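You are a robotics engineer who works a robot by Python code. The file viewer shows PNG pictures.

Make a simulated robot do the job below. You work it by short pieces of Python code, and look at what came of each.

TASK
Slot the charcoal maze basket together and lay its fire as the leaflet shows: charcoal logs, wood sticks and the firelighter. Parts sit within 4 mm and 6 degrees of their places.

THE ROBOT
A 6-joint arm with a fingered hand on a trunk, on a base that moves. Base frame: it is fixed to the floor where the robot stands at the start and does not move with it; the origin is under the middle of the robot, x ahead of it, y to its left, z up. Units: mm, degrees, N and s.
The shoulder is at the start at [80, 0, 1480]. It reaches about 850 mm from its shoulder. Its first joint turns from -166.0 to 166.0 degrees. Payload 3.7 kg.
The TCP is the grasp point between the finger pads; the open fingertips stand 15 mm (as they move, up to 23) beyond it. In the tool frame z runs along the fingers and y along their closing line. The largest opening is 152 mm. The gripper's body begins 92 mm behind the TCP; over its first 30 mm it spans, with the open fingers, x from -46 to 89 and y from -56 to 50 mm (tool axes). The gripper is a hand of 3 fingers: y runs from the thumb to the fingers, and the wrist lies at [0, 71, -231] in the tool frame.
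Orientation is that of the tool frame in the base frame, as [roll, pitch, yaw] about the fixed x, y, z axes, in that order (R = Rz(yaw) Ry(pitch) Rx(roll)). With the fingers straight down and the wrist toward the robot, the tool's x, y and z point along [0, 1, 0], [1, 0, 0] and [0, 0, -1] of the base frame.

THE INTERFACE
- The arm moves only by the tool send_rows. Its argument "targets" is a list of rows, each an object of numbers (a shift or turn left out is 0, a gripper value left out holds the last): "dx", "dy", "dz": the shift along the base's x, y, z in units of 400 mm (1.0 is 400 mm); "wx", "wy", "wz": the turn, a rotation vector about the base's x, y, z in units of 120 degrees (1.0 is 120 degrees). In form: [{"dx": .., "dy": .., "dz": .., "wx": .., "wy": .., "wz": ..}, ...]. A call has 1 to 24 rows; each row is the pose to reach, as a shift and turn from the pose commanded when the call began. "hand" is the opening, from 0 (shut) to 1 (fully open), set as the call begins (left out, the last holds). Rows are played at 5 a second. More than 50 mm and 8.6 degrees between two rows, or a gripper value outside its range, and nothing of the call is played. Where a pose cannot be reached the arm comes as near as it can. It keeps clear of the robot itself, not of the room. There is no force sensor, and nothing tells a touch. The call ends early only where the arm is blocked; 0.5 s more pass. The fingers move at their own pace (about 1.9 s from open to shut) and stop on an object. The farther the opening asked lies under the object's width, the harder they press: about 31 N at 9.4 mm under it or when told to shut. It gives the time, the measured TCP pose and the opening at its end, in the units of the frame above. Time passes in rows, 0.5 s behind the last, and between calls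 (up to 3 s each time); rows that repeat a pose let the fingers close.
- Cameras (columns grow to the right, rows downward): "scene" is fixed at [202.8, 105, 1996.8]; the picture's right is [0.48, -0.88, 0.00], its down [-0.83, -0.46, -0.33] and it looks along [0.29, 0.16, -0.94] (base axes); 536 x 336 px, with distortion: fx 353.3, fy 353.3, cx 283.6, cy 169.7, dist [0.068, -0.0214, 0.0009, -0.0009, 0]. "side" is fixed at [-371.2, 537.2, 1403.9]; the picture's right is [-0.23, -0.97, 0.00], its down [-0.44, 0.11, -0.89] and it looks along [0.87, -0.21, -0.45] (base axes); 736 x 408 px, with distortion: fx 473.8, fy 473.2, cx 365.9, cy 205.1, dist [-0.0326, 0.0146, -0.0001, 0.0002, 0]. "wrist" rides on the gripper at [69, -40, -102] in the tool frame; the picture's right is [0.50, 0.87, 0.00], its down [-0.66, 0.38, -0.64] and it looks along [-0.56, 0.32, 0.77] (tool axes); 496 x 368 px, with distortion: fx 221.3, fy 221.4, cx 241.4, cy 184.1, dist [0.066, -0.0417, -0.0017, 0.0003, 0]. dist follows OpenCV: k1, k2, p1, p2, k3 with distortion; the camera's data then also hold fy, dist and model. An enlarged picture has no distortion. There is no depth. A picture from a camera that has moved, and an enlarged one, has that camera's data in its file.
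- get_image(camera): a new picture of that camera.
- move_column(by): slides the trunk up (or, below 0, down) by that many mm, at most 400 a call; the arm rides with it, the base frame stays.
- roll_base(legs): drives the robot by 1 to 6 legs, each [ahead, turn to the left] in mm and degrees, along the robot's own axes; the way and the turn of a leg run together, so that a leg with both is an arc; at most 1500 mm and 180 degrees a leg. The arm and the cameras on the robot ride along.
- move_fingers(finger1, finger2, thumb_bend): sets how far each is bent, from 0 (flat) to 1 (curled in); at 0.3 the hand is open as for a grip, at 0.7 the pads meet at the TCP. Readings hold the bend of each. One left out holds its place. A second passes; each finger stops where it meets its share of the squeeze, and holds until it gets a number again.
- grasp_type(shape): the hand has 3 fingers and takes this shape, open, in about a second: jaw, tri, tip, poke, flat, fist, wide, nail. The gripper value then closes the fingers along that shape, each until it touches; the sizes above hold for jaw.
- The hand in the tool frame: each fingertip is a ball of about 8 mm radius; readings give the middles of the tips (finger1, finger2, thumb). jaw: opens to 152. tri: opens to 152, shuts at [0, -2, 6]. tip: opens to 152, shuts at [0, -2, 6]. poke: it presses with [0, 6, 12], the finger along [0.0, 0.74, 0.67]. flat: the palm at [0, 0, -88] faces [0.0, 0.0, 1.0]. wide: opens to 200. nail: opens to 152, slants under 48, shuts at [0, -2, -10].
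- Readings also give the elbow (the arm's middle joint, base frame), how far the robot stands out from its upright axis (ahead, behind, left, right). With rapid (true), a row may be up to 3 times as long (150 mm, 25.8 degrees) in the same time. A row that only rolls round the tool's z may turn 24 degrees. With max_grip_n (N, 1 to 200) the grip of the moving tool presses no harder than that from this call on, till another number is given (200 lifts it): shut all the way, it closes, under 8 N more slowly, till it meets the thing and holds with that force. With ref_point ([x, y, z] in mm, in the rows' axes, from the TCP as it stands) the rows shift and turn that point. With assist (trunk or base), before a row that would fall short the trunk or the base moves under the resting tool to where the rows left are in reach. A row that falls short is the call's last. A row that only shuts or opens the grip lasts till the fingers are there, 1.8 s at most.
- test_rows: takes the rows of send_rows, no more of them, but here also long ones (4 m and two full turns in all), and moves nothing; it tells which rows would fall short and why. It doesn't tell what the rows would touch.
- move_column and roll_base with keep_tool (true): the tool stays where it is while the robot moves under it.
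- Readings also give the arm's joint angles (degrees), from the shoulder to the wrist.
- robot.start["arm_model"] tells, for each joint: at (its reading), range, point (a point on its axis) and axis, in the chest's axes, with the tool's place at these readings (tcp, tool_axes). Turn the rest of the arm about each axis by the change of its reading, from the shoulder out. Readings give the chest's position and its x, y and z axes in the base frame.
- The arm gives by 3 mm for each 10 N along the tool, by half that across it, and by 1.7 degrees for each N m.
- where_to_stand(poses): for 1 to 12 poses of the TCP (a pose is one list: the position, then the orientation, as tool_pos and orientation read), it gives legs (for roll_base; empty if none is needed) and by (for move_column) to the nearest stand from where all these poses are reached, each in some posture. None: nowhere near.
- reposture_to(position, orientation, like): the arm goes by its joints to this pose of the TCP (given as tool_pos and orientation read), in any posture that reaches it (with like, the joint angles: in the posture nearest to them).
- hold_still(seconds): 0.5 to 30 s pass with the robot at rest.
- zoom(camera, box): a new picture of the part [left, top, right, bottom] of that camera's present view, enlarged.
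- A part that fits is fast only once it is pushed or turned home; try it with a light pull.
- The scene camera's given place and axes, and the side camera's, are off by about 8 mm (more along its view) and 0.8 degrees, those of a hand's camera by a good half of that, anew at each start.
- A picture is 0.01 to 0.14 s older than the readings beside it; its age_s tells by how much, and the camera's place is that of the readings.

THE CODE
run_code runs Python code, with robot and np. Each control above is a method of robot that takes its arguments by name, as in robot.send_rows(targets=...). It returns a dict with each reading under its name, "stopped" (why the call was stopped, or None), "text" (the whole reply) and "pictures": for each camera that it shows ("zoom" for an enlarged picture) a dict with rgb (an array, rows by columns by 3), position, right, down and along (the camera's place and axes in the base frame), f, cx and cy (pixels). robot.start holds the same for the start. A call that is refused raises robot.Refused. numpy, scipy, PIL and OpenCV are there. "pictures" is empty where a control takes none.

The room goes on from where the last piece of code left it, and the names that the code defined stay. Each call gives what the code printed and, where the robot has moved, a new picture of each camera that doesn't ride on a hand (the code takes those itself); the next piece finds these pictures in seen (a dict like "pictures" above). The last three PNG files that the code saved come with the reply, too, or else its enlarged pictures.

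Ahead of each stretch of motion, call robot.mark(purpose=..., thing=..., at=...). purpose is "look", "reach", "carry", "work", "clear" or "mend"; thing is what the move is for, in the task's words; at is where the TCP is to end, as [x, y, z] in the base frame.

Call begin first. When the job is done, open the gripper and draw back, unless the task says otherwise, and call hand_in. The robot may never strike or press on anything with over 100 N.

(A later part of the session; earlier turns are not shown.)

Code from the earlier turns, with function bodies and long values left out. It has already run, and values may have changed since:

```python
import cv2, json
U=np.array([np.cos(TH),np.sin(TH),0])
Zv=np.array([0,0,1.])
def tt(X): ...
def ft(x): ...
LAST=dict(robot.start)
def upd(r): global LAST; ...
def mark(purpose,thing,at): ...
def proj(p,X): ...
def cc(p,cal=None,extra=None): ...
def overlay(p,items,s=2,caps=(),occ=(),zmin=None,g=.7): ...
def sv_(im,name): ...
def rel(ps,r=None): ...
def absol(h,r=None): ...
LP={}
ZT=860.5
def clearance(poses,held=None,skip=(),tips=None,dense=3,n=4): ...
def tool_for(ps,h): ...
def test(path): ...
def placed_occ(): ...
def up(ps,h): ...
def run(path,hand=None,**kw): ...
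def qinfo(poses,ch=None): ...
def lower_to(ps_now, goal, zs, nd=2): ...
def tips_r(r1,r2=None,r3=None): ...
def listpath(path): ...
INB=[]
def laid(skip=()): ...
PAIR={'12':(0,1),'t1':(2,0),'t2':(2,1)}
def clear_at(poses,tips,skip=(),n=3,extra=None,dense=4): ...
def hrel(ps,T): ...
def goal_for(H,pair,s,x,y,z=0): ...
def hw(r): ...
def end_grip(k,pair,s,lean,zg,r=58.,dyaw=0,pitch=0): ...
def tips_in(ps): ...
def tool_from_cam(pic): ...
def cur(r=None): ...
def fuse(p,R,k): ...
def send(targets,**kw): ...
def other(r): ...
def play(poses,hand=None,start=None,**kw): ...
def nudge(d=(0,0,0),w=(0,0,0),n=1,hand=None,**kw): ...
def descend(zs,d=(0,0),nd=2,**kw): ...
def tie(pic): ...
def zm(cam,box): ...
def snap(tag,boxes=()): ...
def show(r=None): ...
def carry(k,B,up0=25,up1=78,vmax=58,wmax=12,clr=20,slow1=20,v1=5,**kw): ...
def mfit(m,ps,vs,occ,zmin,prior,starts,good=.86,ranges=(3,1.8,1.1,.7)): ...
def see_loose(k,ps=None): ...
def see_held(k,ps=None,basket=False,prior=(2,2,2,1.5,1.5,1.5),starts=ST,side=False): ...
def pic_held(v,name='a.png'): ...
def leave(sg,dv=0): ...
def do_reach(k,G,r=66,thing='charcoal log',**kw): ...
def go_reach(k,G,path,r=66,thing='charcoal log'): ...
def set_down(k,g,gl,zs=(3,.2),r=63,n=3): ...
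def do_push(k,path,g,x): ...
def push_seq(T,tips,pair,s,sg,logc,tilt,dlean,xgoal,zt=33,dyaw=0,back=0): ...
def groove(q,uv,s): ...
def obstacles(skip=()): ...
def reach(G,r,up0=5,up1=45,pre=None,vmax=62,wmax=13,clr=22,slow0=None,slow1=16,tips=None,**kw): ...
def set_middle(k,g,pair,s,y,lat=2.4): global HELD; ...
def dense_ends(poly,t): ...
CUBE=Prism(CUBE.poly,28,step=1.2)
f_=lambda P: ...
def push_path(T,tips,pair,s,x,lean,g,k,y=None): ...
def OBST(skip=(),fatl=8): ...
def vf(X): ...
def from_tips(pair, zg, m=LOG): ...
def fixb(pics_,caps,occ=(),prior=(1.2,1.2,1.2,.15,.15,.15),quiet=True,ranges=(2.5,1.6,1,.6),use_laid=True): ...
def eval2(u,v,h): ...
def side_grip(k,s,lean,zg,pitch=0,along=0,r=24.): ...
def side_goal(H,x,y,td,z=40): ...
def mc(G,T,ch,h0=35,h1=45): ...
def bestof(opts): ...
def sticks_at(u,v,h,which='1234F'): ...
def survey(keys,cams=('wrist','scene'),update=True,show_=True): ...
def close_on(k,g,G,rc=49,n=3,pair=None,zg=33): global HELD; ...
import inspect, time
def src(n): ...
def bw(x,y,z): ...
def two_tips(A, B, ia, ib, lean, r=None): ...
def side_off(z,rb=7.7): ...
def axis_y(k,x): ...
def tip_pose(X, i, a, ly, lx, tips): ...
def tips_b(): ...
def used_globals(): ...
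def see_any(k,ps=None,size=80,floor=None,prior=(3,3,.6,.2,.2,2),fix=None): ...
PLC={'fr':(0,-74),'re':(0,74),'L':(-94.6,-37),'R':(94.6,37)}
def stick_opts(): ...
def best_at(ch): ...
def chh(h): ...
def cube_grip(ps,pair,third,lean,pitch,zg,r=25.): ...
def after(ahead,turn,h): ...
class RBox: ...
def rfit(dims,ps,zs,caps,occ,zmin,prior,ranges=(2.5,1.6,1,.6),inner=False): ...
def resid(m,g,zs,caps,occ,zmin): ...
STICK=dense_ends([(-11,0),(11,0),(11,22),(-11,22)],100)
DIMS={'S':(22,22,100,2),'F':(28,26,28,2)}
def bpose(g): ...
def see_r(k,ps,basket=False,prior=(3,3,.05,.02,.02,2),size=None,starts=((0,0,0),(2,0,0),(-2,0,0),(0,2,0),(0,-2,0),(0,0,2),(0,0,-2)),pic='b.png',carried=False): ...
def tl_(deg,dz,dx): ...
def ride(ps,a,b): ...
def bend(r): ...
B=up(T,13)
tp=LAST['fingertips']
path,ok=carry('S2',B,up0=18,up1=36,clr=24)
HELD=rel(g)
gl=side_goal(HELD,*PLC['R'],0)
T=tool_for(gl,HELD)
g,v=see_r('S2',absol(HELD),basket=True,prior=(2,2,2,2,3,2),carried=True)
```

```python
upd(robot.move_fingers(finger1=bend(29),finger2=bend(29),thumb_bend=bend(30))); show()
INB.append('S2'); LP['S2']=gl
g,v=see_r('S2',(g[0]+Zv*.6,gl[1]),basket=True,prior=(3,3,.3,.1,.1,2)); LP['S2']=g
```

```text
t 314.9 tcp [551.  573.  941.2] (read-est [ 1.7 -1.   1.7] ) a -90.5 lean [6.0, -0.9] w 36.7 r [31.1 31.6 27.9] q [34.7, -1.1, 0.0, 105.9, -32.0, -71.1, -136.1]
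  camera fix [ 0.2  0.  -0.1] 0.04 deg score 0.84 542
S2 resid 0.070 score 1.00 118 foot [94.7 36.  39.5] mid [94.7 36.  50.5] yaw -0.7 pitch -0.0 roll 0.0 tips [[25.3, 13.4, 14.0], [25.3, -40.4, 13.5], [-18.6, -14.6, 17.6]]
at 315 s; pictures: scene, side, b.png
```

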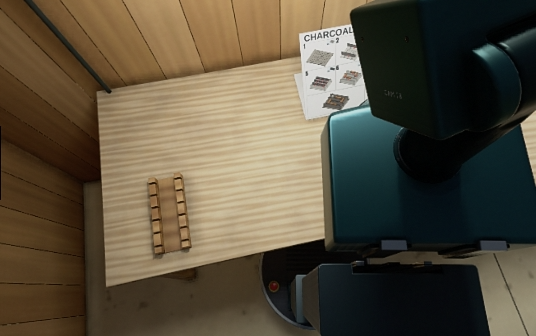

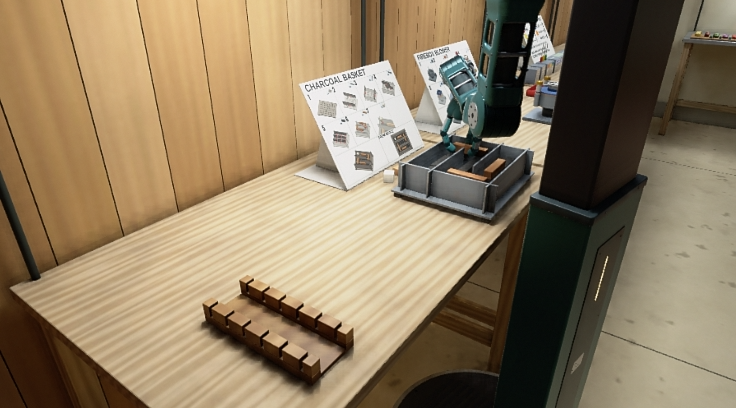

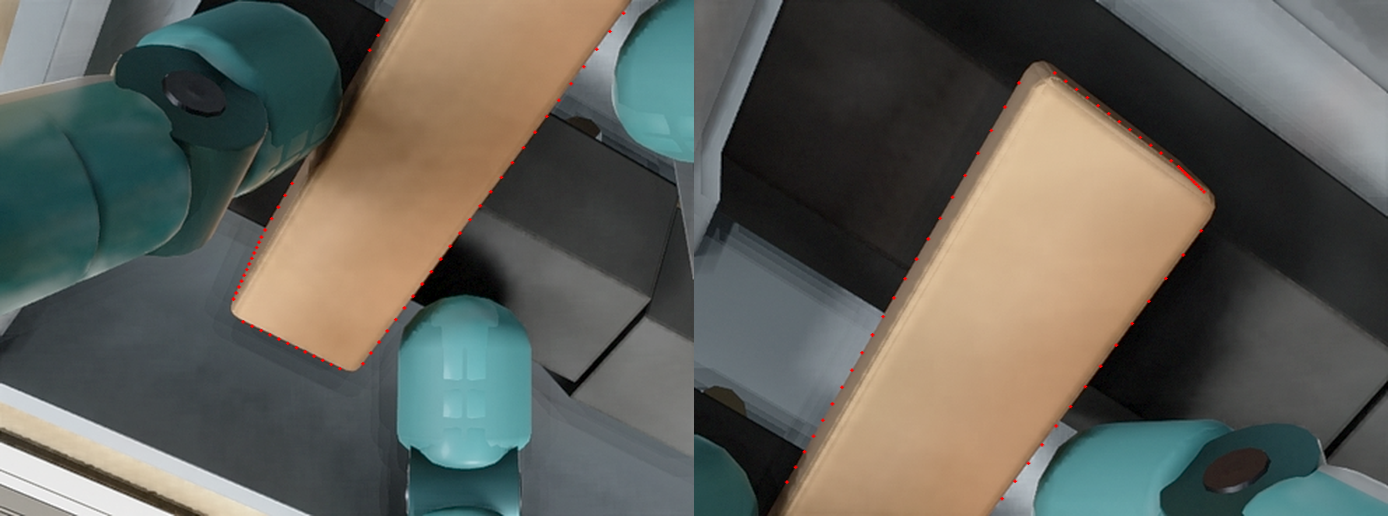

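```python
LP['S3']=(np.array([*LP['S3'][0][:2],ZT]),LP['S3'][1])
for l in(20,23,26):
    G=end_grip('S3','12',1,l,14,r=66); H=hrel(LP['S3'],G); T=tool_for(goal_for(H,'12',1,0,74,40),H)
    print(l,qinfo([G,up(G,90)]),[c[:3] for c in clear_at([G,up(G,90)],tips_r(72,72,28),skip=['S3','prop'],n=5)],'|',qinfo([T,up(T,50)]),[c[:3] for c in clear_at([T,up(T,40)],tips_r(70,70,28),skip=['S3'],n=5)])
G=end_grip('S3','12',1,25,14,r=66); Pre=up(G,62); p,R=cur()
pre=[(p+U*1.3+Zv*4,R),(p+U*2.5+Zv*18,R),(p+U*2+Zv*40,R)]; tp=[list(t) for t in LAST['fingertips']]
t0=time.time(); path,ok=reach(Pre,30,up0=10,up1=25,pre=pre,tips=tp,slow1=22,v1=10,clr=30); print(time.time()-t0); listpath(path)
```

```text
20 m 33.0 J2   2.1 J6  -57.5 J7  121.9 D 496 [(3.1, 'F', 'f2'), (3.1, 'leaflet', 'th'), (4.1, 'table', 'f1'), (22.0, 'leaflet2', 'th'), (28.2, 'base', 'f1')] | m 28.0 J2  -8.7 J6  -81.3 J7  112.4 D 411 [(4.4, 'LB', 'f1'), (4.5, 'LI', 'f2'), (11.4, 'back', 'th'), (13.0, 'S2', 'f1'), (13.5, 'LC', 'f1')]
23 m 36.3 J2   0.5 J6  -55.1 J7  116.5 D 496 [(2.5, 'F', 'f2'), (3.9, 'table', 'f1'), (5.6, 'leaflet', 'th'), (25.0, 'leaflet2', 'th'), (26.9, 'base', 'f1')] | m 28.4 J2  -9.5 J6  -80.7 J7  109.1 D 413 [(4.2, 'LB', 'f1'), (4.4, 'LI', 'f2'), (11.2, 'back', 'th'), (13.0, 'S2', 'f1'), (13.4, 'LC', 'f1')]
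26 m 40.0 J2  -1.0 J6  -52.8 J7  110.5 D 497 [(1.9, 'F', 'f2'), (3.8, 'table', 'f2'), (8.2, 'leaflet', 'th'), (24.1, 'back', 'body'), (25.7, 'base', 'f1')] | m 29.1 J2 -10.1 J6  -80.4 J7  105.7 D 417 [(4.1, 'LB', 'f1'), (4.3, 'LI', 'f2'), (11.4, 'back', 'th'), (12.0, 'drear', 'f2'), (12.9, 'S2', 'f1')]
24 rows; margin/jump [4.8, 19.8] J2min -0.8 max lean 25 | every row is in reach
    [(0.8, 'hand', 'S2', 0), (6.9, 'hand', 'right', 0), (9.8, 'hand', 'back', 0), (10.4, 'hand', 'LB', 0), (11.1, 'hand', 'LF', 0)]
2.078274726867676
[553. 573. 960.] -90 6 [  35.   -0.  109.  -31.  -74. -138.]
[553. 576. 993.] -93 6 [  34.    2.  114.  -32.  -82. -139.]
[ 554.  592. 1007.] -104 6 [  30.    7.  110.  -39.  -91. -129.]
[ 567.  619. 1015.] -119 7 [  27.   15.  101.  -47. -100. -116.]
[ 592.  656. 1012.] -135 9 [  25.   26.   82.  -51. -106.  -98.]
[612. 687. 999.] -150 8 [  26.   35.   65.  -47. -108.  -79.]
[620. 706. 986.] -165 8 [  28.   40.   54.  -39. -109.  -61.]
[623. 718. 976.] 180 10 [  29.   43.   47.  -29. -110.  -44.]
[623. 725. 968.] 165 12 [  31.   45.   42.  -20. -110.  -29.]
[620. 730. 962.] 149 14 [  33.   45.   40.  -10. -110.  -15.]
[616. 732. 958.] 134 14 [  34.   45.   39.   -0. -110.   -1.]
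[609. 733. 956.] 119 14 [  36.   45.   40.   10. -110.   13.]
[599. 734. 955.] 104 12 [  37.   43.   42.   20. -110.   27.]
[585. 735. 958.] 89 10 [  39.   41.   46.   31. -109.   42.]
[567. 736. 964.] 73 10 [  40.   37.   52.   41. -108.   57.]
[544. 738. 974.] 59 13 [  42.   32.   61.   51. -106.   73.]
[518. 738. 986.] 46 17 [  42.   26.   73.   58. -102.   88.]
[498. 737. 993.] 35 19 [ 42.  19.  84.  60. -95. 100.]
[487. 736. 995.] 24 20 [ 41.  13.  93.  58. -87. 108.]
[483. 736. 993.] 14 21 [ 39.   8.  99.  54. -78. 115.]
[482. 737. 989.] 5 22 [ 37.   4. 102.  50. -69. 121.]
[481. 739. 984.] -2 23 [ 35.   2. 104.  46. -61. 127.]
[481. 742. 974.] -9 25 [ 34.  -0. 103.  44. -53. 131.]
[481. 742. 956.] -9 25 [ 34.  -1.  99.  46. -49. 128.]
at 315 s; pictures: scene, side
```

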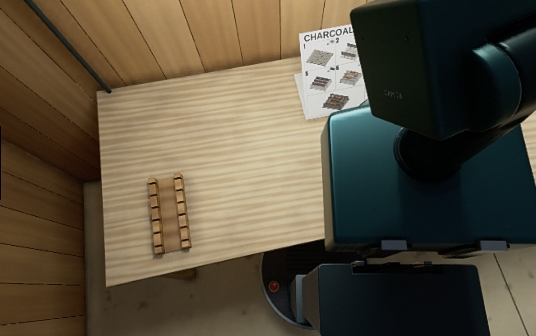

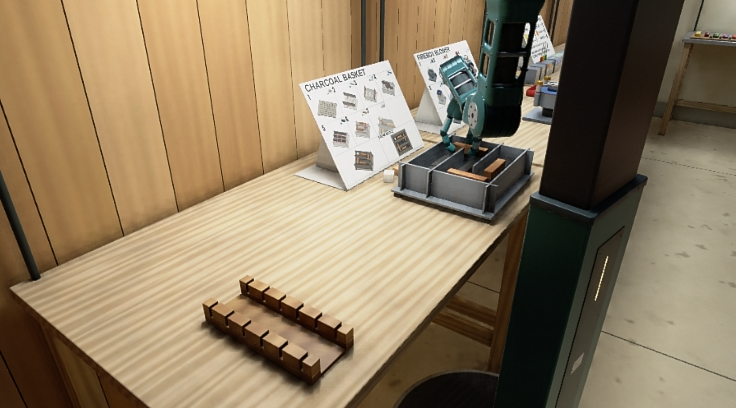

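```python
cl=clear_at(path[1:],tp,n=6); print(cl)
if cl[0][0]>20:
    mark('reach','wood stick',G[0]); run([pre[0]]); 
print(len(path))
```

```text
[(29.4, 'right', 'f2', 12.2), (31.0, 'drear', 'f1', 0.0), (36.0, 'back', 'f2', 0.0), (36.7, 'S2', 'f2', 0.0), (37.2, 'leaflet', 'th', 22.0), (37.2, 'prop', 'th', 22.0)]
24
at 316 s; pictures: scene, side
```

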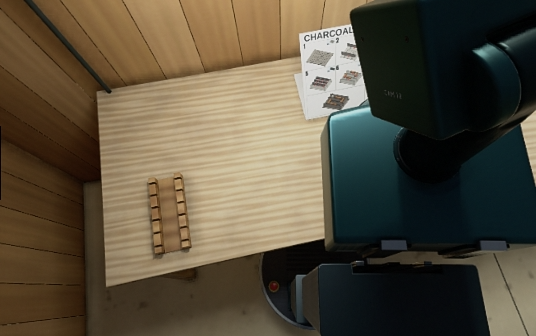

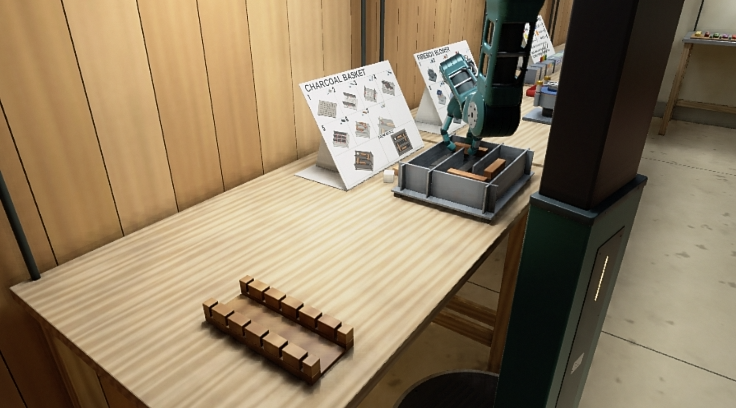

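```python
print(test(path)); run(path); show()
g,v=see_r('S3',LP['S3'],prior=(4,4,.5,.1,.1,2),size=70); sv_(overlay(v['full'],[(STICK,g),(CUBE,LP['F'])],caps=v['caps']),'a.png'); print(tt(g[0]-LP['S3'][0]).round(1))
```

```text
every row is in reach
t 321.5 tcp [480.1 741.8 955.9] (read-est [-1.  -0.  -0.1] ) a -9.0 lean [3.8, 24.0] w 36.3 r [31.1 31.6 27.9] q [33.6, -1.0, 0.0, 99.5, 46.6, -49.3, 127.8]
S3 resid 0.121 score 0.98 55 at [475.5 712.9 858.5] ang -8.8  -8.8 pitch 0.1 roll -0.3 tips [[-17.7, 26.6, 84.2], [-18.0, -27.2, 84.7], [-58.1, -1.1, 102.3]]
[-1.  -1.8 -2. ]
at 321 s; pictures: scene, side, b.png, a.png
```

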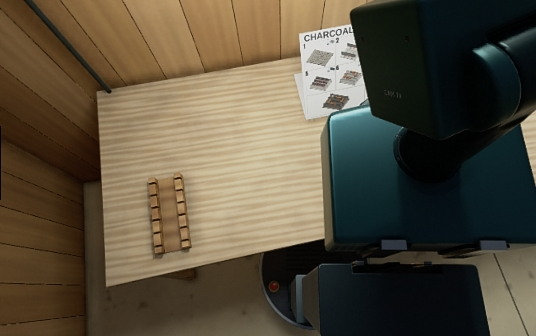

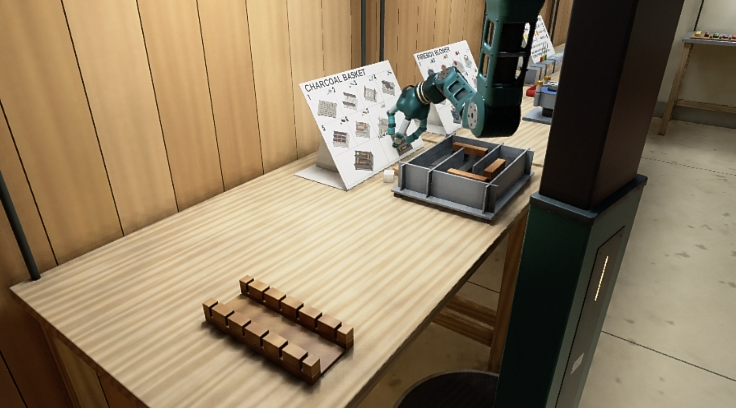

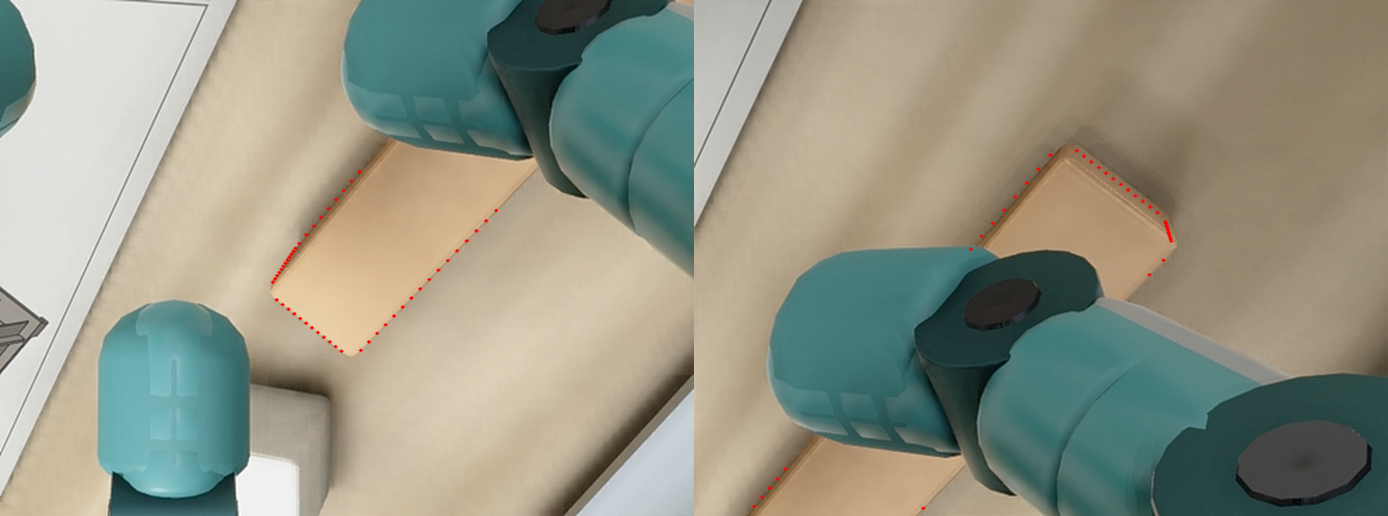

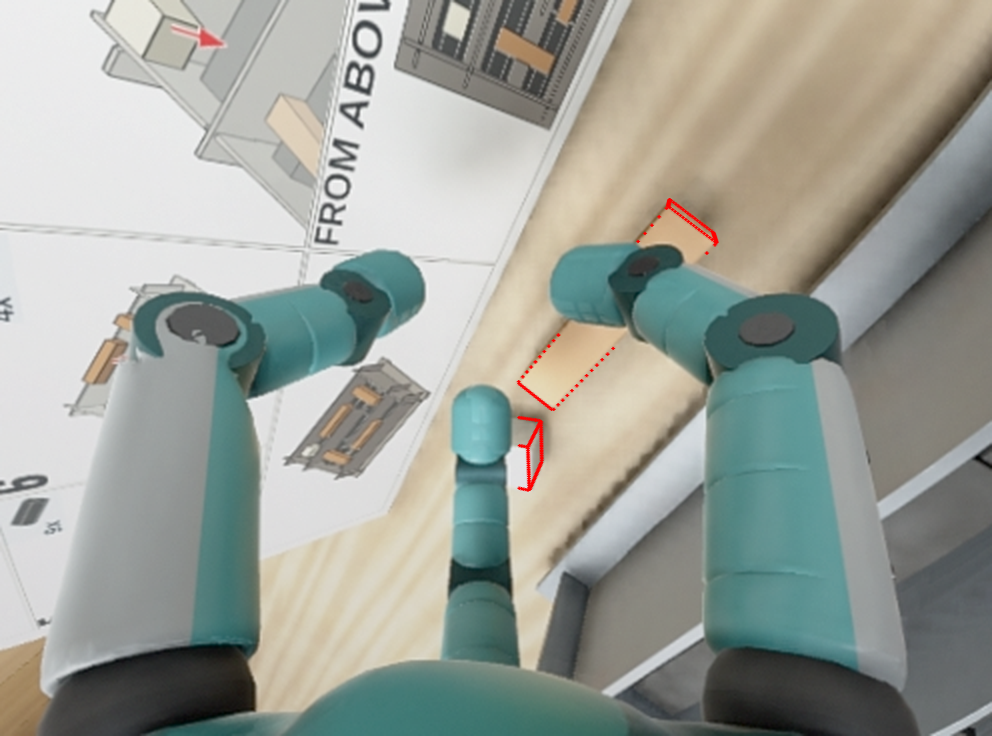

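```python
upd(robot.move_fingers(finger1=bend(71),finger2=bend(71))); show()
s_=survey([],cams=('wrist',),update=False,show_=False)
g,v=see_r('S3',LP['S3'],prior=(4,4,1,.1,.1,2),size=70); print(tt(g[0]-LP['S3'][0]).round(1))
# leaflet's foot line on the table
q=cc(zm('wrist',[190,40,330,230])); X=np.array([ft([u_,775,ZT+2]) for u_ in np.linspace(400,560,40)]); k_=q['f']/np.median((X-q['position'])@q['along'])
im=cv2.resize(q['rgb'],None,fx=1.8,fy=1.8)
for vv_,zz_,col in((775,0,(255,0,0)),(775+30*np.tan(np.radians(29.5)),30,(0,0,255))):
    for a_ in proj(q,np.array([ft([u_,vv_,ZT+zz_]) for u_ in np.linspace(380,600,45)]))*1.8: cv2.circle(im,tuple(int(x) for x in a_),2,col,-1)
sv_(im,'a.png'); c_,R_,h_=obstacles()['leaflet']; n_=R_[:,1]; P_=c_-n_*h_[1]; print('model foot v',tt(P_+R_[:,2]*((ZT-P_[2])/R_[2,2])).round(1))
```

```text
t 322.4 tcp [480.  741.9 955.5] (read-est [-0.2 -0.2 -0.1] ) a -9.0 lean [3.8, 24.1] w 74.0 r [71.6 72.5 27.9] q [33.7, -0.9, 0.0, 99.3, 46.7, -49.3, 127.6]
wrist fix [-0.   1.3 -0.3] score 0.95 94
S3 resid 0.039 score 1.00 76 at [474.3 714.3 858.2] ang -8.8  -8.8 pitch 0.1 roll -0.3 tips [[-0.0, 63.3, 76.7], [-0.6, -61.9, 75.5], [-58.2, 0.1, 102.3]]
[-2.1 -0.5 -2.3]
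model foot v [475.  765.9 860.5]
at 322 s; pictures: scene, side, b.png, a.png
```

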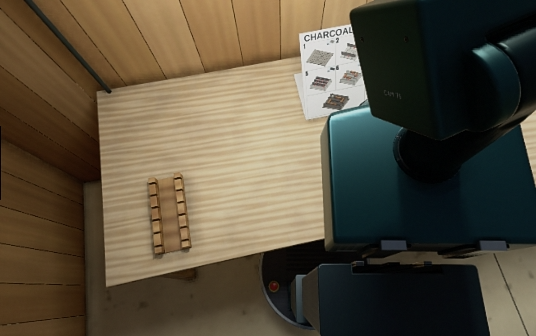

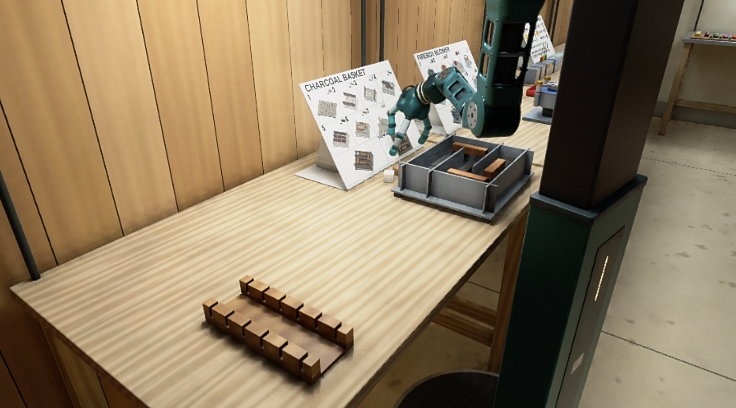

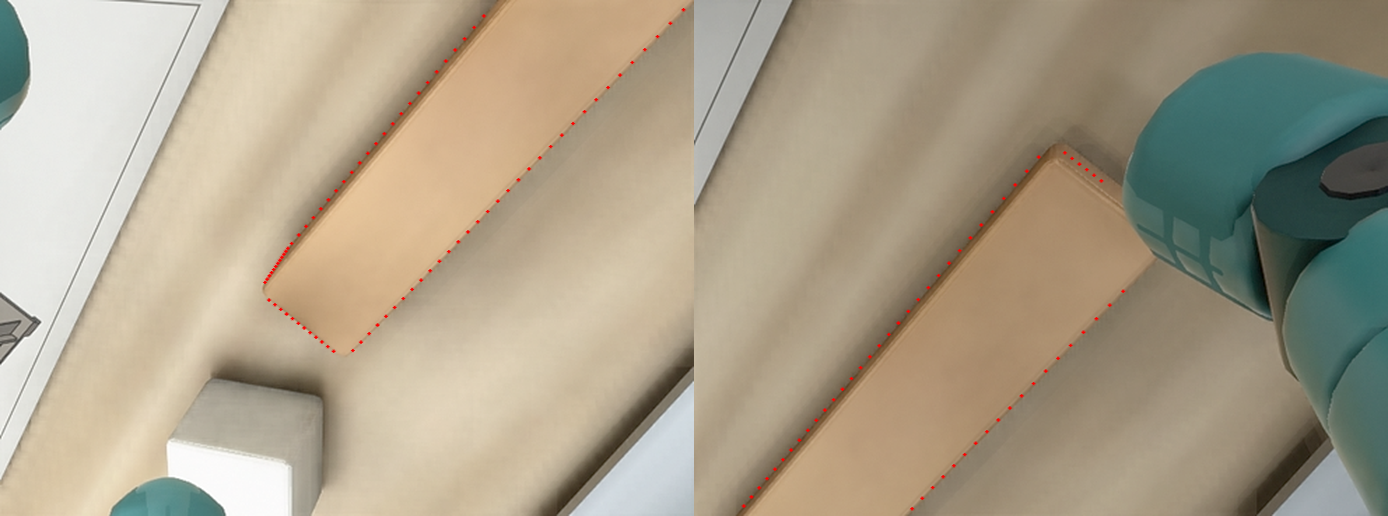

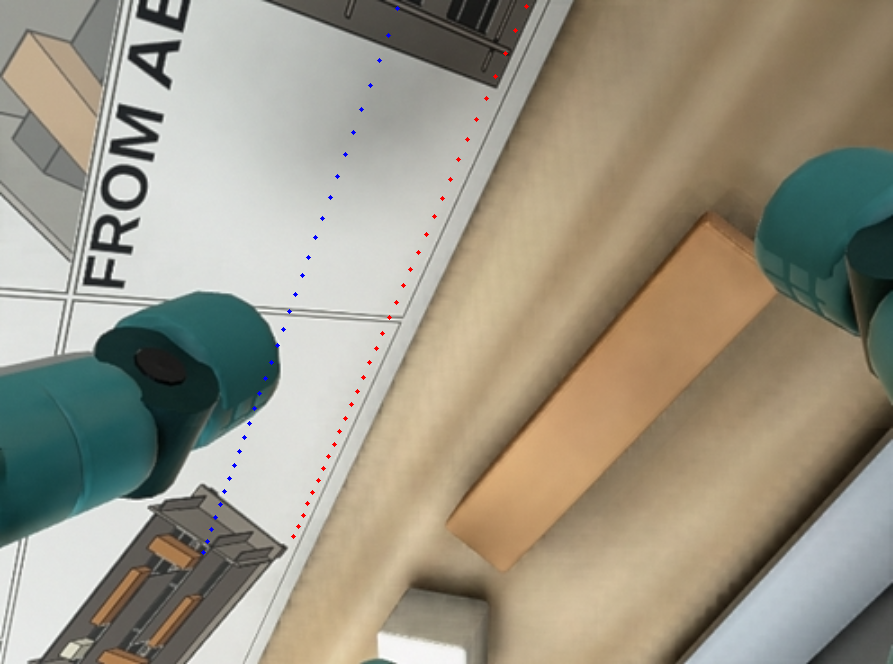

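```python
for dz in(-1,0,1):
  for dy in(0,1.5):
    s0=(LP['S3'][0]+Zv*dz+LP['S3'][1][:,1]*dy,LP['S3'][1]); gg,sc,mm=rfit(DIMS['S'],s0,v['zs'],v['caps'],v['occ'],ZT-3,(3,3,.05,.05,.05,2),ranges=(1.6,1,.6))
    print(dz,dy,tt(gg[0]).round(1),'%.3f'%resid(mm,gg,v['zs'],v['caps'],v['occ'],ZT-3),sc,tips_in(gg))
    if dz==0 and dy==0: g=gg; m0=mm
sv_(np.hstack([overlay(q,[(m0,g)],s=1.4,caps=v['caps'],g=.7) for q in v['zs']]),'b.png')
```

```text
-1 0 [475.3 714.2 859.5] 0.150 (np.float64(0.9852941176470589), 136) [[0.2, 62.3, 75.4], [-0.6, -62.9, 74.1], [-58.1, -0.9, 101.0]]
-1 1.5 [478.4 713.8 859.5] 0.208 (np.float64(0.8955223880597015), 134) [[0.1, 59.2, 75.4], [-0.4, -66.0, 74.2], [-58.1, -4.1, 101.0]]
0 0 [475.8 714.3 860.5] 0.181 (np.float64(0.9485294117647058), 136) [[0.5, 61.9, 74.4], [-0.6, -63.3, 73.2], [-58.0, -1.2, 100.0]]
0 1.5 [475.8 714.3 860.5] 0.181 (np.float64(0.9485294117647058), 136) [[0.5, 61.9, 74.4], [-0.6, -63.3, 73.2], [-58.0, -1.2, 100.0]]
1 0 [476.4 714.3 861.5] 0.238 (np.float64(0.9191176470588235), 136) [[0.7, 61.3, 73.4], [-0.5, -63.9, 72.2], [-57.8, -1.7, 99.0]]
1 1.5 [476.4 714.3 861.5] 0.238 (np.float64(0.9117647058823529), 136) [[0.7, 61.2, 73.4], [-0.5, -63.9, 72.2], [-57.8, -1.7, 99.0]]
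at 322 s; pictures: b.png
```

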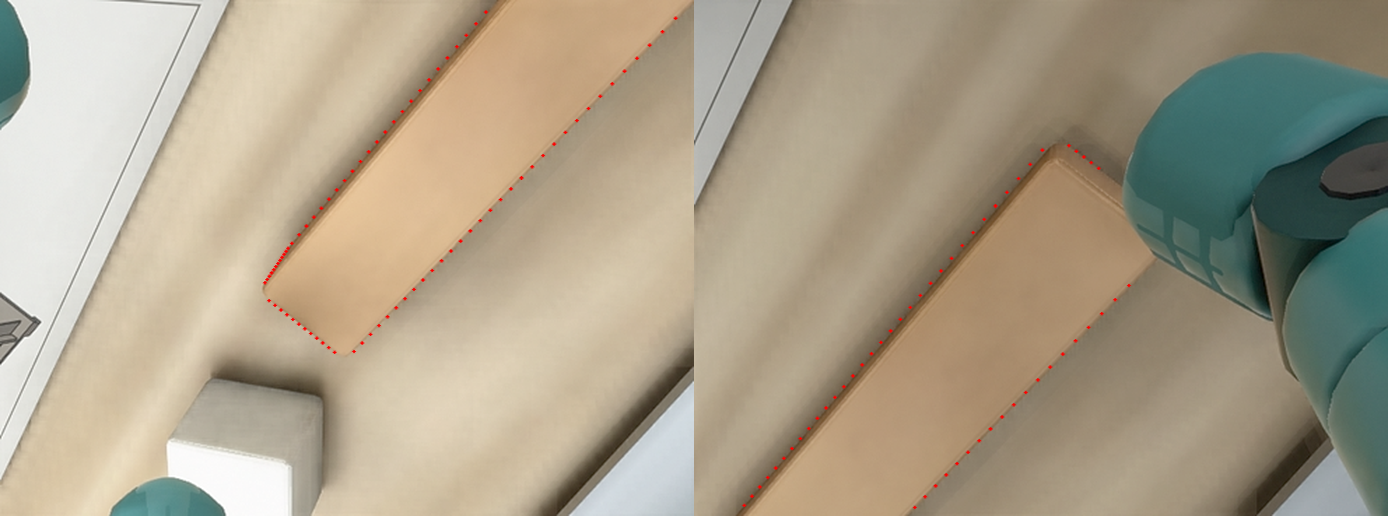

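```python
LP['S3']=(ft([475.6,714.3,860.2]),g[1]); p,R=cur(); tp=[list(t) for t in LAST['fingertips']]; S3=LP['S3']
tin=np.array(tips_in(S3)); d=S3[1]@np.array([2.4-tin[:2,0].mean(),1.8-tin[:2,1].mean(),14.2-tin[:2,2].mean()]); hz=d*np.array([1,1,0]); print(tt(d).round(1))
path=[(p+hz*a_+Zv*d[2]*b_,R) for a_,b_ in((.5,.14),(1,.42),(1,.68),(1,.86),(1,.96),(1,1))]
print(test(path),clearance(path,tips=tp,n=6))
run(path); show()
g,v=see_r('S3',S3,prior=(3,3,1,.3,.3,1.5)); sv_(overlay(v['full'],[(STICK,g),(CUBE,LP['F'])],caps=v['caps']),'a.png')
```

```text
[  2.1  -2.5 -59.9]
every row is in reach [(2.5, 'hand', 'S3', 5), (3.0, 'hand', 'F', 5), (4.1, 'hand', 'table', 5), (8.3, 'hand', 'leaflet', 5), (8.3, 'hand', 'prop', 5), (25.9, 'hand', 'back', 5)]
t 323.9 tcp [482.3 740.4 895.4] (read-est [ 1.6 -2.3  1. ] ) a -9.0 lean [3.7, 24.1] w 74.7 r [72.8 72.5 27.9] q [34.6, 0.0, 0.0, 85.4, 57.4, -41.9, 112.5]
S3 resid 0.162 score 1.00 147 at [475.2 714.7 859.2] ang -8.9  -8.9 pitch -0.0 roll -0.0 tips [[4.0, 66.3, 15.4], [3.1, -59.9, 14.6], [-54.5, 1.9, 41.8]]
at 324 s; pictures: scene, side, b.png, a.png
```

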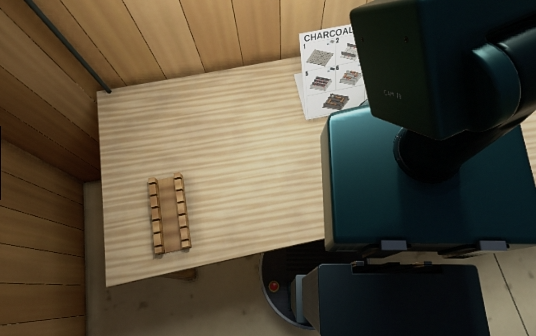

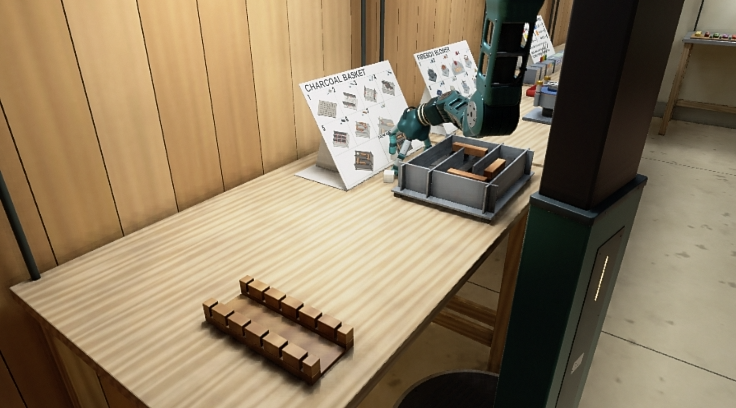

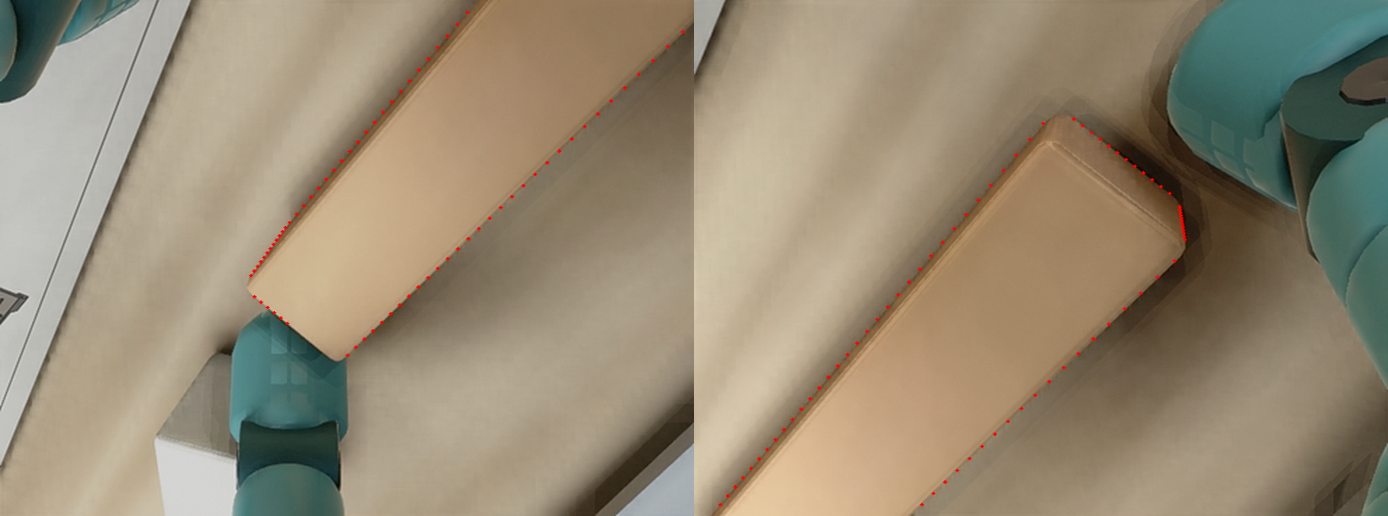

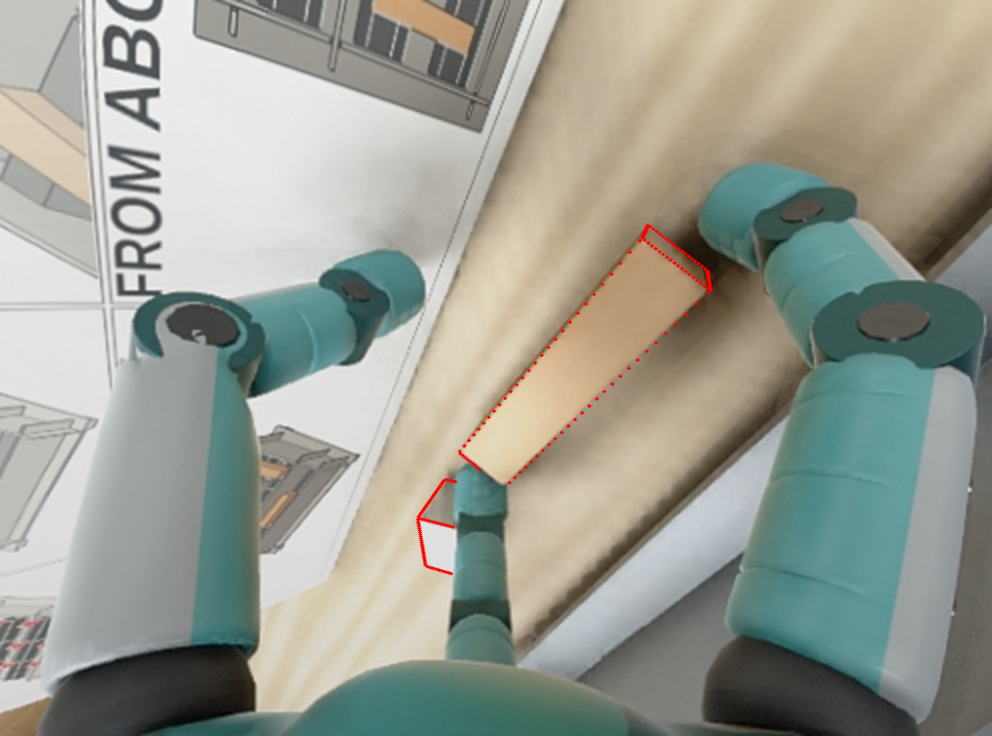

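```python
upd(robot.move_fingers(finger1=bend(60.5),finger2=bend(60.5))); show(); print(LAST['bend'],LAST['fingertips'])
g,v=see_r('S3',(g[0]+g[1]@np.array([-1.5,3,.5]),g[1]),prior=(3,3,1.5,1,4,2)); HELD=rel(g)
gl=goal_for(HELD,'12',1,0,74,40); T=tool_for(gl,HELD); B=up(T,12); tp=LAST['fingertips']
print(clear_at([T],tp,skip=['S3'],n=5),qinfo([T,up(T,45)]))
path,ok=carry('S3',B,up0=75,up1=36,clr=18,slow0=32); listpath(path)
```

```text
t 325.1 tcp [482.4 740.2 895.4] (read-est [ 1.5 -2.   1. ] ) a -9.0 lean [3.7, 24.1] w 66.6 r [63.8 65.3 27.9] q [34.6, 0.0, 0.0, 85.4, 57.4, -41.9, 112.5]
[0.41, 0.4, 0.6] [[55.4, 31.7, 4.9], [-56.6, 32.6, 4.9], [-1.3, -27.9, 6.9]]
S3 resid 0.156 score 1.00 61 at [475.  714.2 859.1] ang -8.9  -8.9 pitch -0.5 roll 3.2 tips [[0.8, 58.4, 18.8], [1.5, -53.6, 17.5], [-52.7, 1.5, 44.9]]
[(8.5, 'LI', 'f2', 0.0), (9.8, 'LB', 'f1', 0.0), (11.7, 'drear', 'f2', 0.0), (12.5, 'back', 'th', 0.0), (12.9, 'LC', 'f2', 0.0)] m 30.5 J2 -10.5 J6  -80.2 J7  102.7 D 419
7 rows; margin/jump [30.4, 12.7] J2min -10.5 max lean 28 | every row is in reach
    [(3.8, 'part', 'table', 0), (10.9, 'hand', 'F', 0), (11.9, 'hand', 'leaflet', 0), (11.9, 'hand', 'prop', 0), (12.0, 'part', 'LB', 6), (12.0, 'part', 'LC', 6)]
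    tilt 3
[482. 740. 914.] -9 25 [ 34.  -0.  89.  54. -44. 117.]
[482. 740. 946.] -9 25 [ 34.  -1.  97.  49. -48. 125.]
[481. 722. 986.] -7 26 [ 38.  -2. 107.  48. -58. 128.]
[ 475.  670. 1007.] -3 27 [ 48.  -7. 115.  56. -70. 121.]
[ 470.  629. 1004.] 0 28 [ 58. -10. 117.  63. -79. 113.]
[469. 622. 984.] 0 28 [ 60. -10. 113.  64. -78. 108.]
[469. 622. 970.] 0 28 [ 60. -10. 110.  65. -77. 105.]
at 325 s; pictures: scene, side, b.png
```

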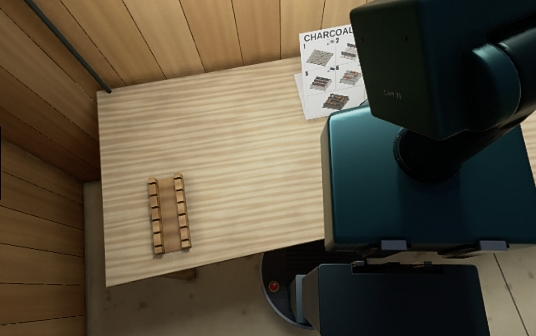

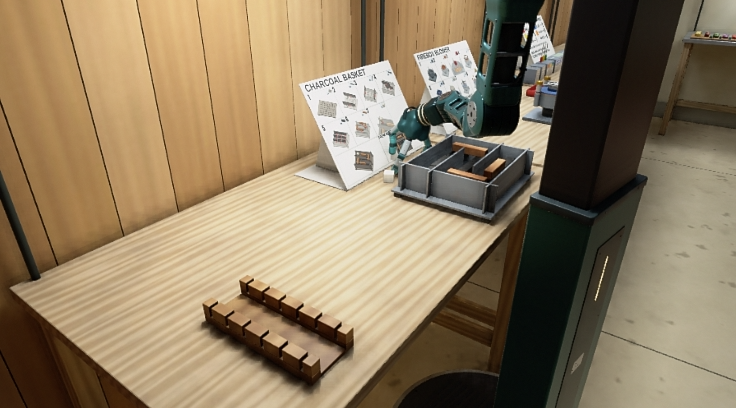

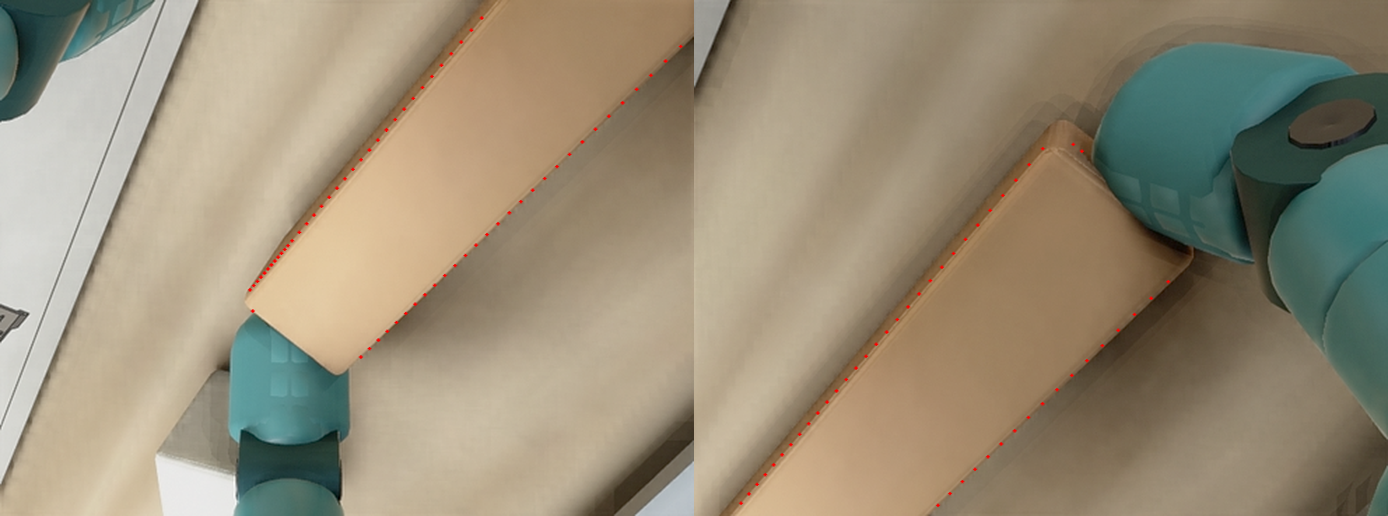

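```python
def vis_caps(caps,X0,X1,cam):
    # keep only the finger parts that are nearer to the camera than the part; slimmer radius
    out=[]
    for A_,B_,rad in caps:
        if rad>20: out.append((A_,B_,rad)); continue
        far=min(np.linalg.norm(A_-cam),np.linalg.norm(B_-cam))>max(np.linalg.norm(X0-cam),np.linalg.norm(X1-cam))-3
        if not far: out.append((A_,B_,10.3))
    return out
def refit_end(k,ps,v,pair,prior=(2,1,1.5,.7,2,1.5),zmin=None,pic='b.png'):
    p,R=cur(); W=[p+R@np.array(LAST['fingertips'][i]) for i in PAIR[pair]]; mid=(W[0]+W[1])/2; ps=(ps[0]+ps[1][:,1]*((mid-ps[0])@ps[1][:,1]),ps[1])
    caps=vis_caps(v['caps'],ps[0]+ps[1]@np.array([0,-50,22]),ps[0]+ps[1]@np.array([0,50,22]),cc(v['zs'][0])['position']); best=None
    for d in((0,0,0),(1.2,0,0),(-1.2,0,0),(0,0,1.2),(0,0,-1.2),(-1,0,1),(1,0,-1)):
        gg,sc,mm=rfit(DIMS[k[0]],(ps[0]+ps[1]@np.array(d,float),ps[1]),v['zs'],caps,v['occ'],zmin,prior,ranges=(1.8,1.1,.6)); e=resid(mm,gg,v['zs'],caps,v['occ'],zmin)
        if best is None or e<best[0]: best=(e,gg,sc,mm)
    e,gg,sc,mm=best; print(k,'resid %.3f score %.2f %d'%(e,*sc),bpose(gg),'tips',tips_in(gg))
    sv_(np.hstack([overlay(q,[(mm,gg)],s=1.4,caps=caps,occ=v['occ'],g=.75) for q in v['zs']]),pic); return gg
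g=refit_end('S3',(S3[0]+S3[1]@np.array([-1,2,.5]),S3[1]),v,'12'); HELD=rel(g); print(tt(g[0]).round(1))
```

```text
S3 resid 0.090 score 1.00 120 foot [ 11.5 192.  -18.6] mid [ 11.4 191.9  -7.6] yaw -8.9 pitch 0.3 roll -0.8 tips [[1.4, 56.2, 15.6], [2.0, -55.8, 16.0], [-53.8, -0.3, 38.7]]
[477.7 715.6 861.5]
at 325 s; pictures: b.png
```

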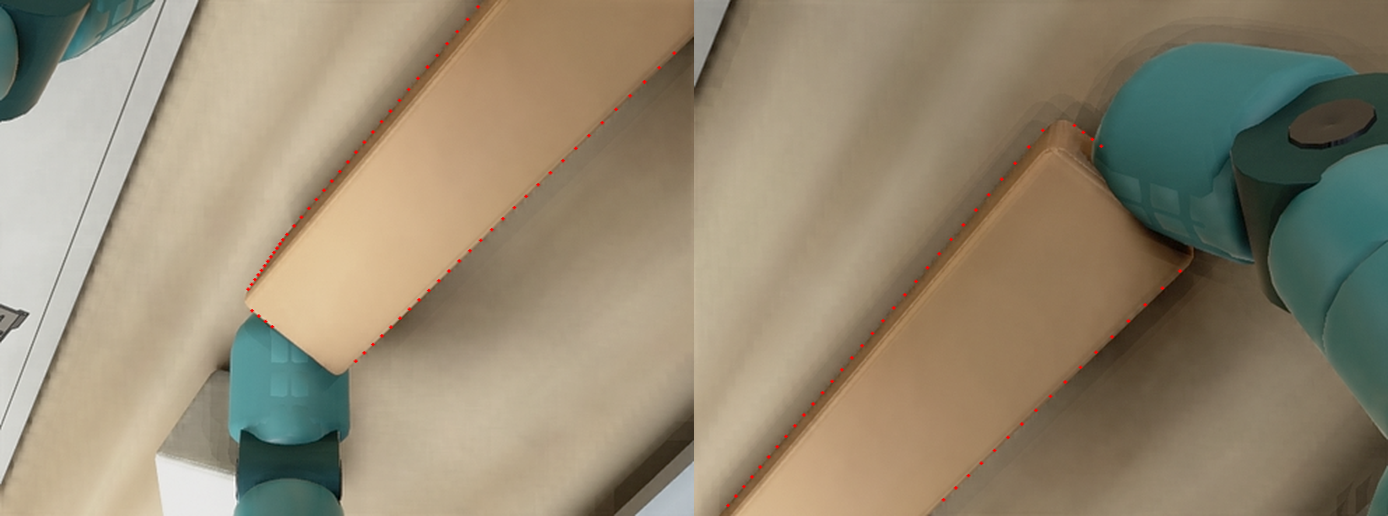

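```python
gl=goal_for(HELD,'12',1,0,74,40); T=tool_for(gl,HELD); B=up(T,12)
path,ok=carry('S3',B,up0=85,up1=42,clr=22,slow0=30,vmax=45); print([c for c in clearance(path,(STICK,HELD),['S3'],tp,n=20) if c[2] in('back','drear','S2')])
if ok:
    mark('carry','wood stick',T[0]); run(path); show()
    g,v=see_r('S3',absol(HELD),basket=True,prior=(2,1,1.5,.7,2,1.5),carried=True,pic=None); g=refit_end('S3',absol(HELD),v,'12')
    sv_(overlay(v['full'],laid()+[(STICK,g)],caps=v['caps'],occ=placed_occ()),'a.png')
```

```text
8 rows; margin/jump [29.6, 10.9] J2min -9.7 max lean 25 | every row is in reach
    [(6.8, 'part', 'table', 0), (10.8, 'hand', 'F', 0), (11.8, 'hand', 'leaflet', 0), (11.8, 'hand', 'prop', 0), (12.0, 'part', 'LB', 7), (12.0, 'part', 'LC', 7)]
    tilt 1
[(17.6, 'hand', 'back', 7), (18.1, 'hand', 'drear', 7), (19.2, 'hand', 'S2', 7), (21.4, 'part', 'back', 5), (23.8, 'part', 'drear', 7)]
t 327.1 tcp [467.8 622.4 965.8] (read-est [ 0.9 -1.1  0.4] ) a -0.1 lean [-0.2, 23.7] w 66.9 r [65.3 64.2 27.9] q [57.3, -9.6, 0.0, 111.1, 60.2, -77.4, 109.8]
  camera fix [1.1 0.6 0.9] 0.14 deg score 0.94 677
S3 resid 0.097 score 1.00 114 foot [-1.  72.3 48.3] mid [-0.6 72.8 59.3] yaw -0.9 pitch -1.9 roll 2.6 tips [[-0.0, 59.8, 20.7], [1.7, -52.4, 18.4], [-53.1, 0.5, 46.3]]
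S3 resid 0.120 score 1.00 130 foot [-0.4 72.3 48.4] mid [-0.  72.8 59.4] yaw -0.9 pitch -2.0 roll 2.6 tips [[-0.1, 59.2, 20.7], [1.8, -53.0, 18.2], [-53.1, -0.2, 46.2]]
at 327 s; pictures: scene, side, b.png, a.png
```

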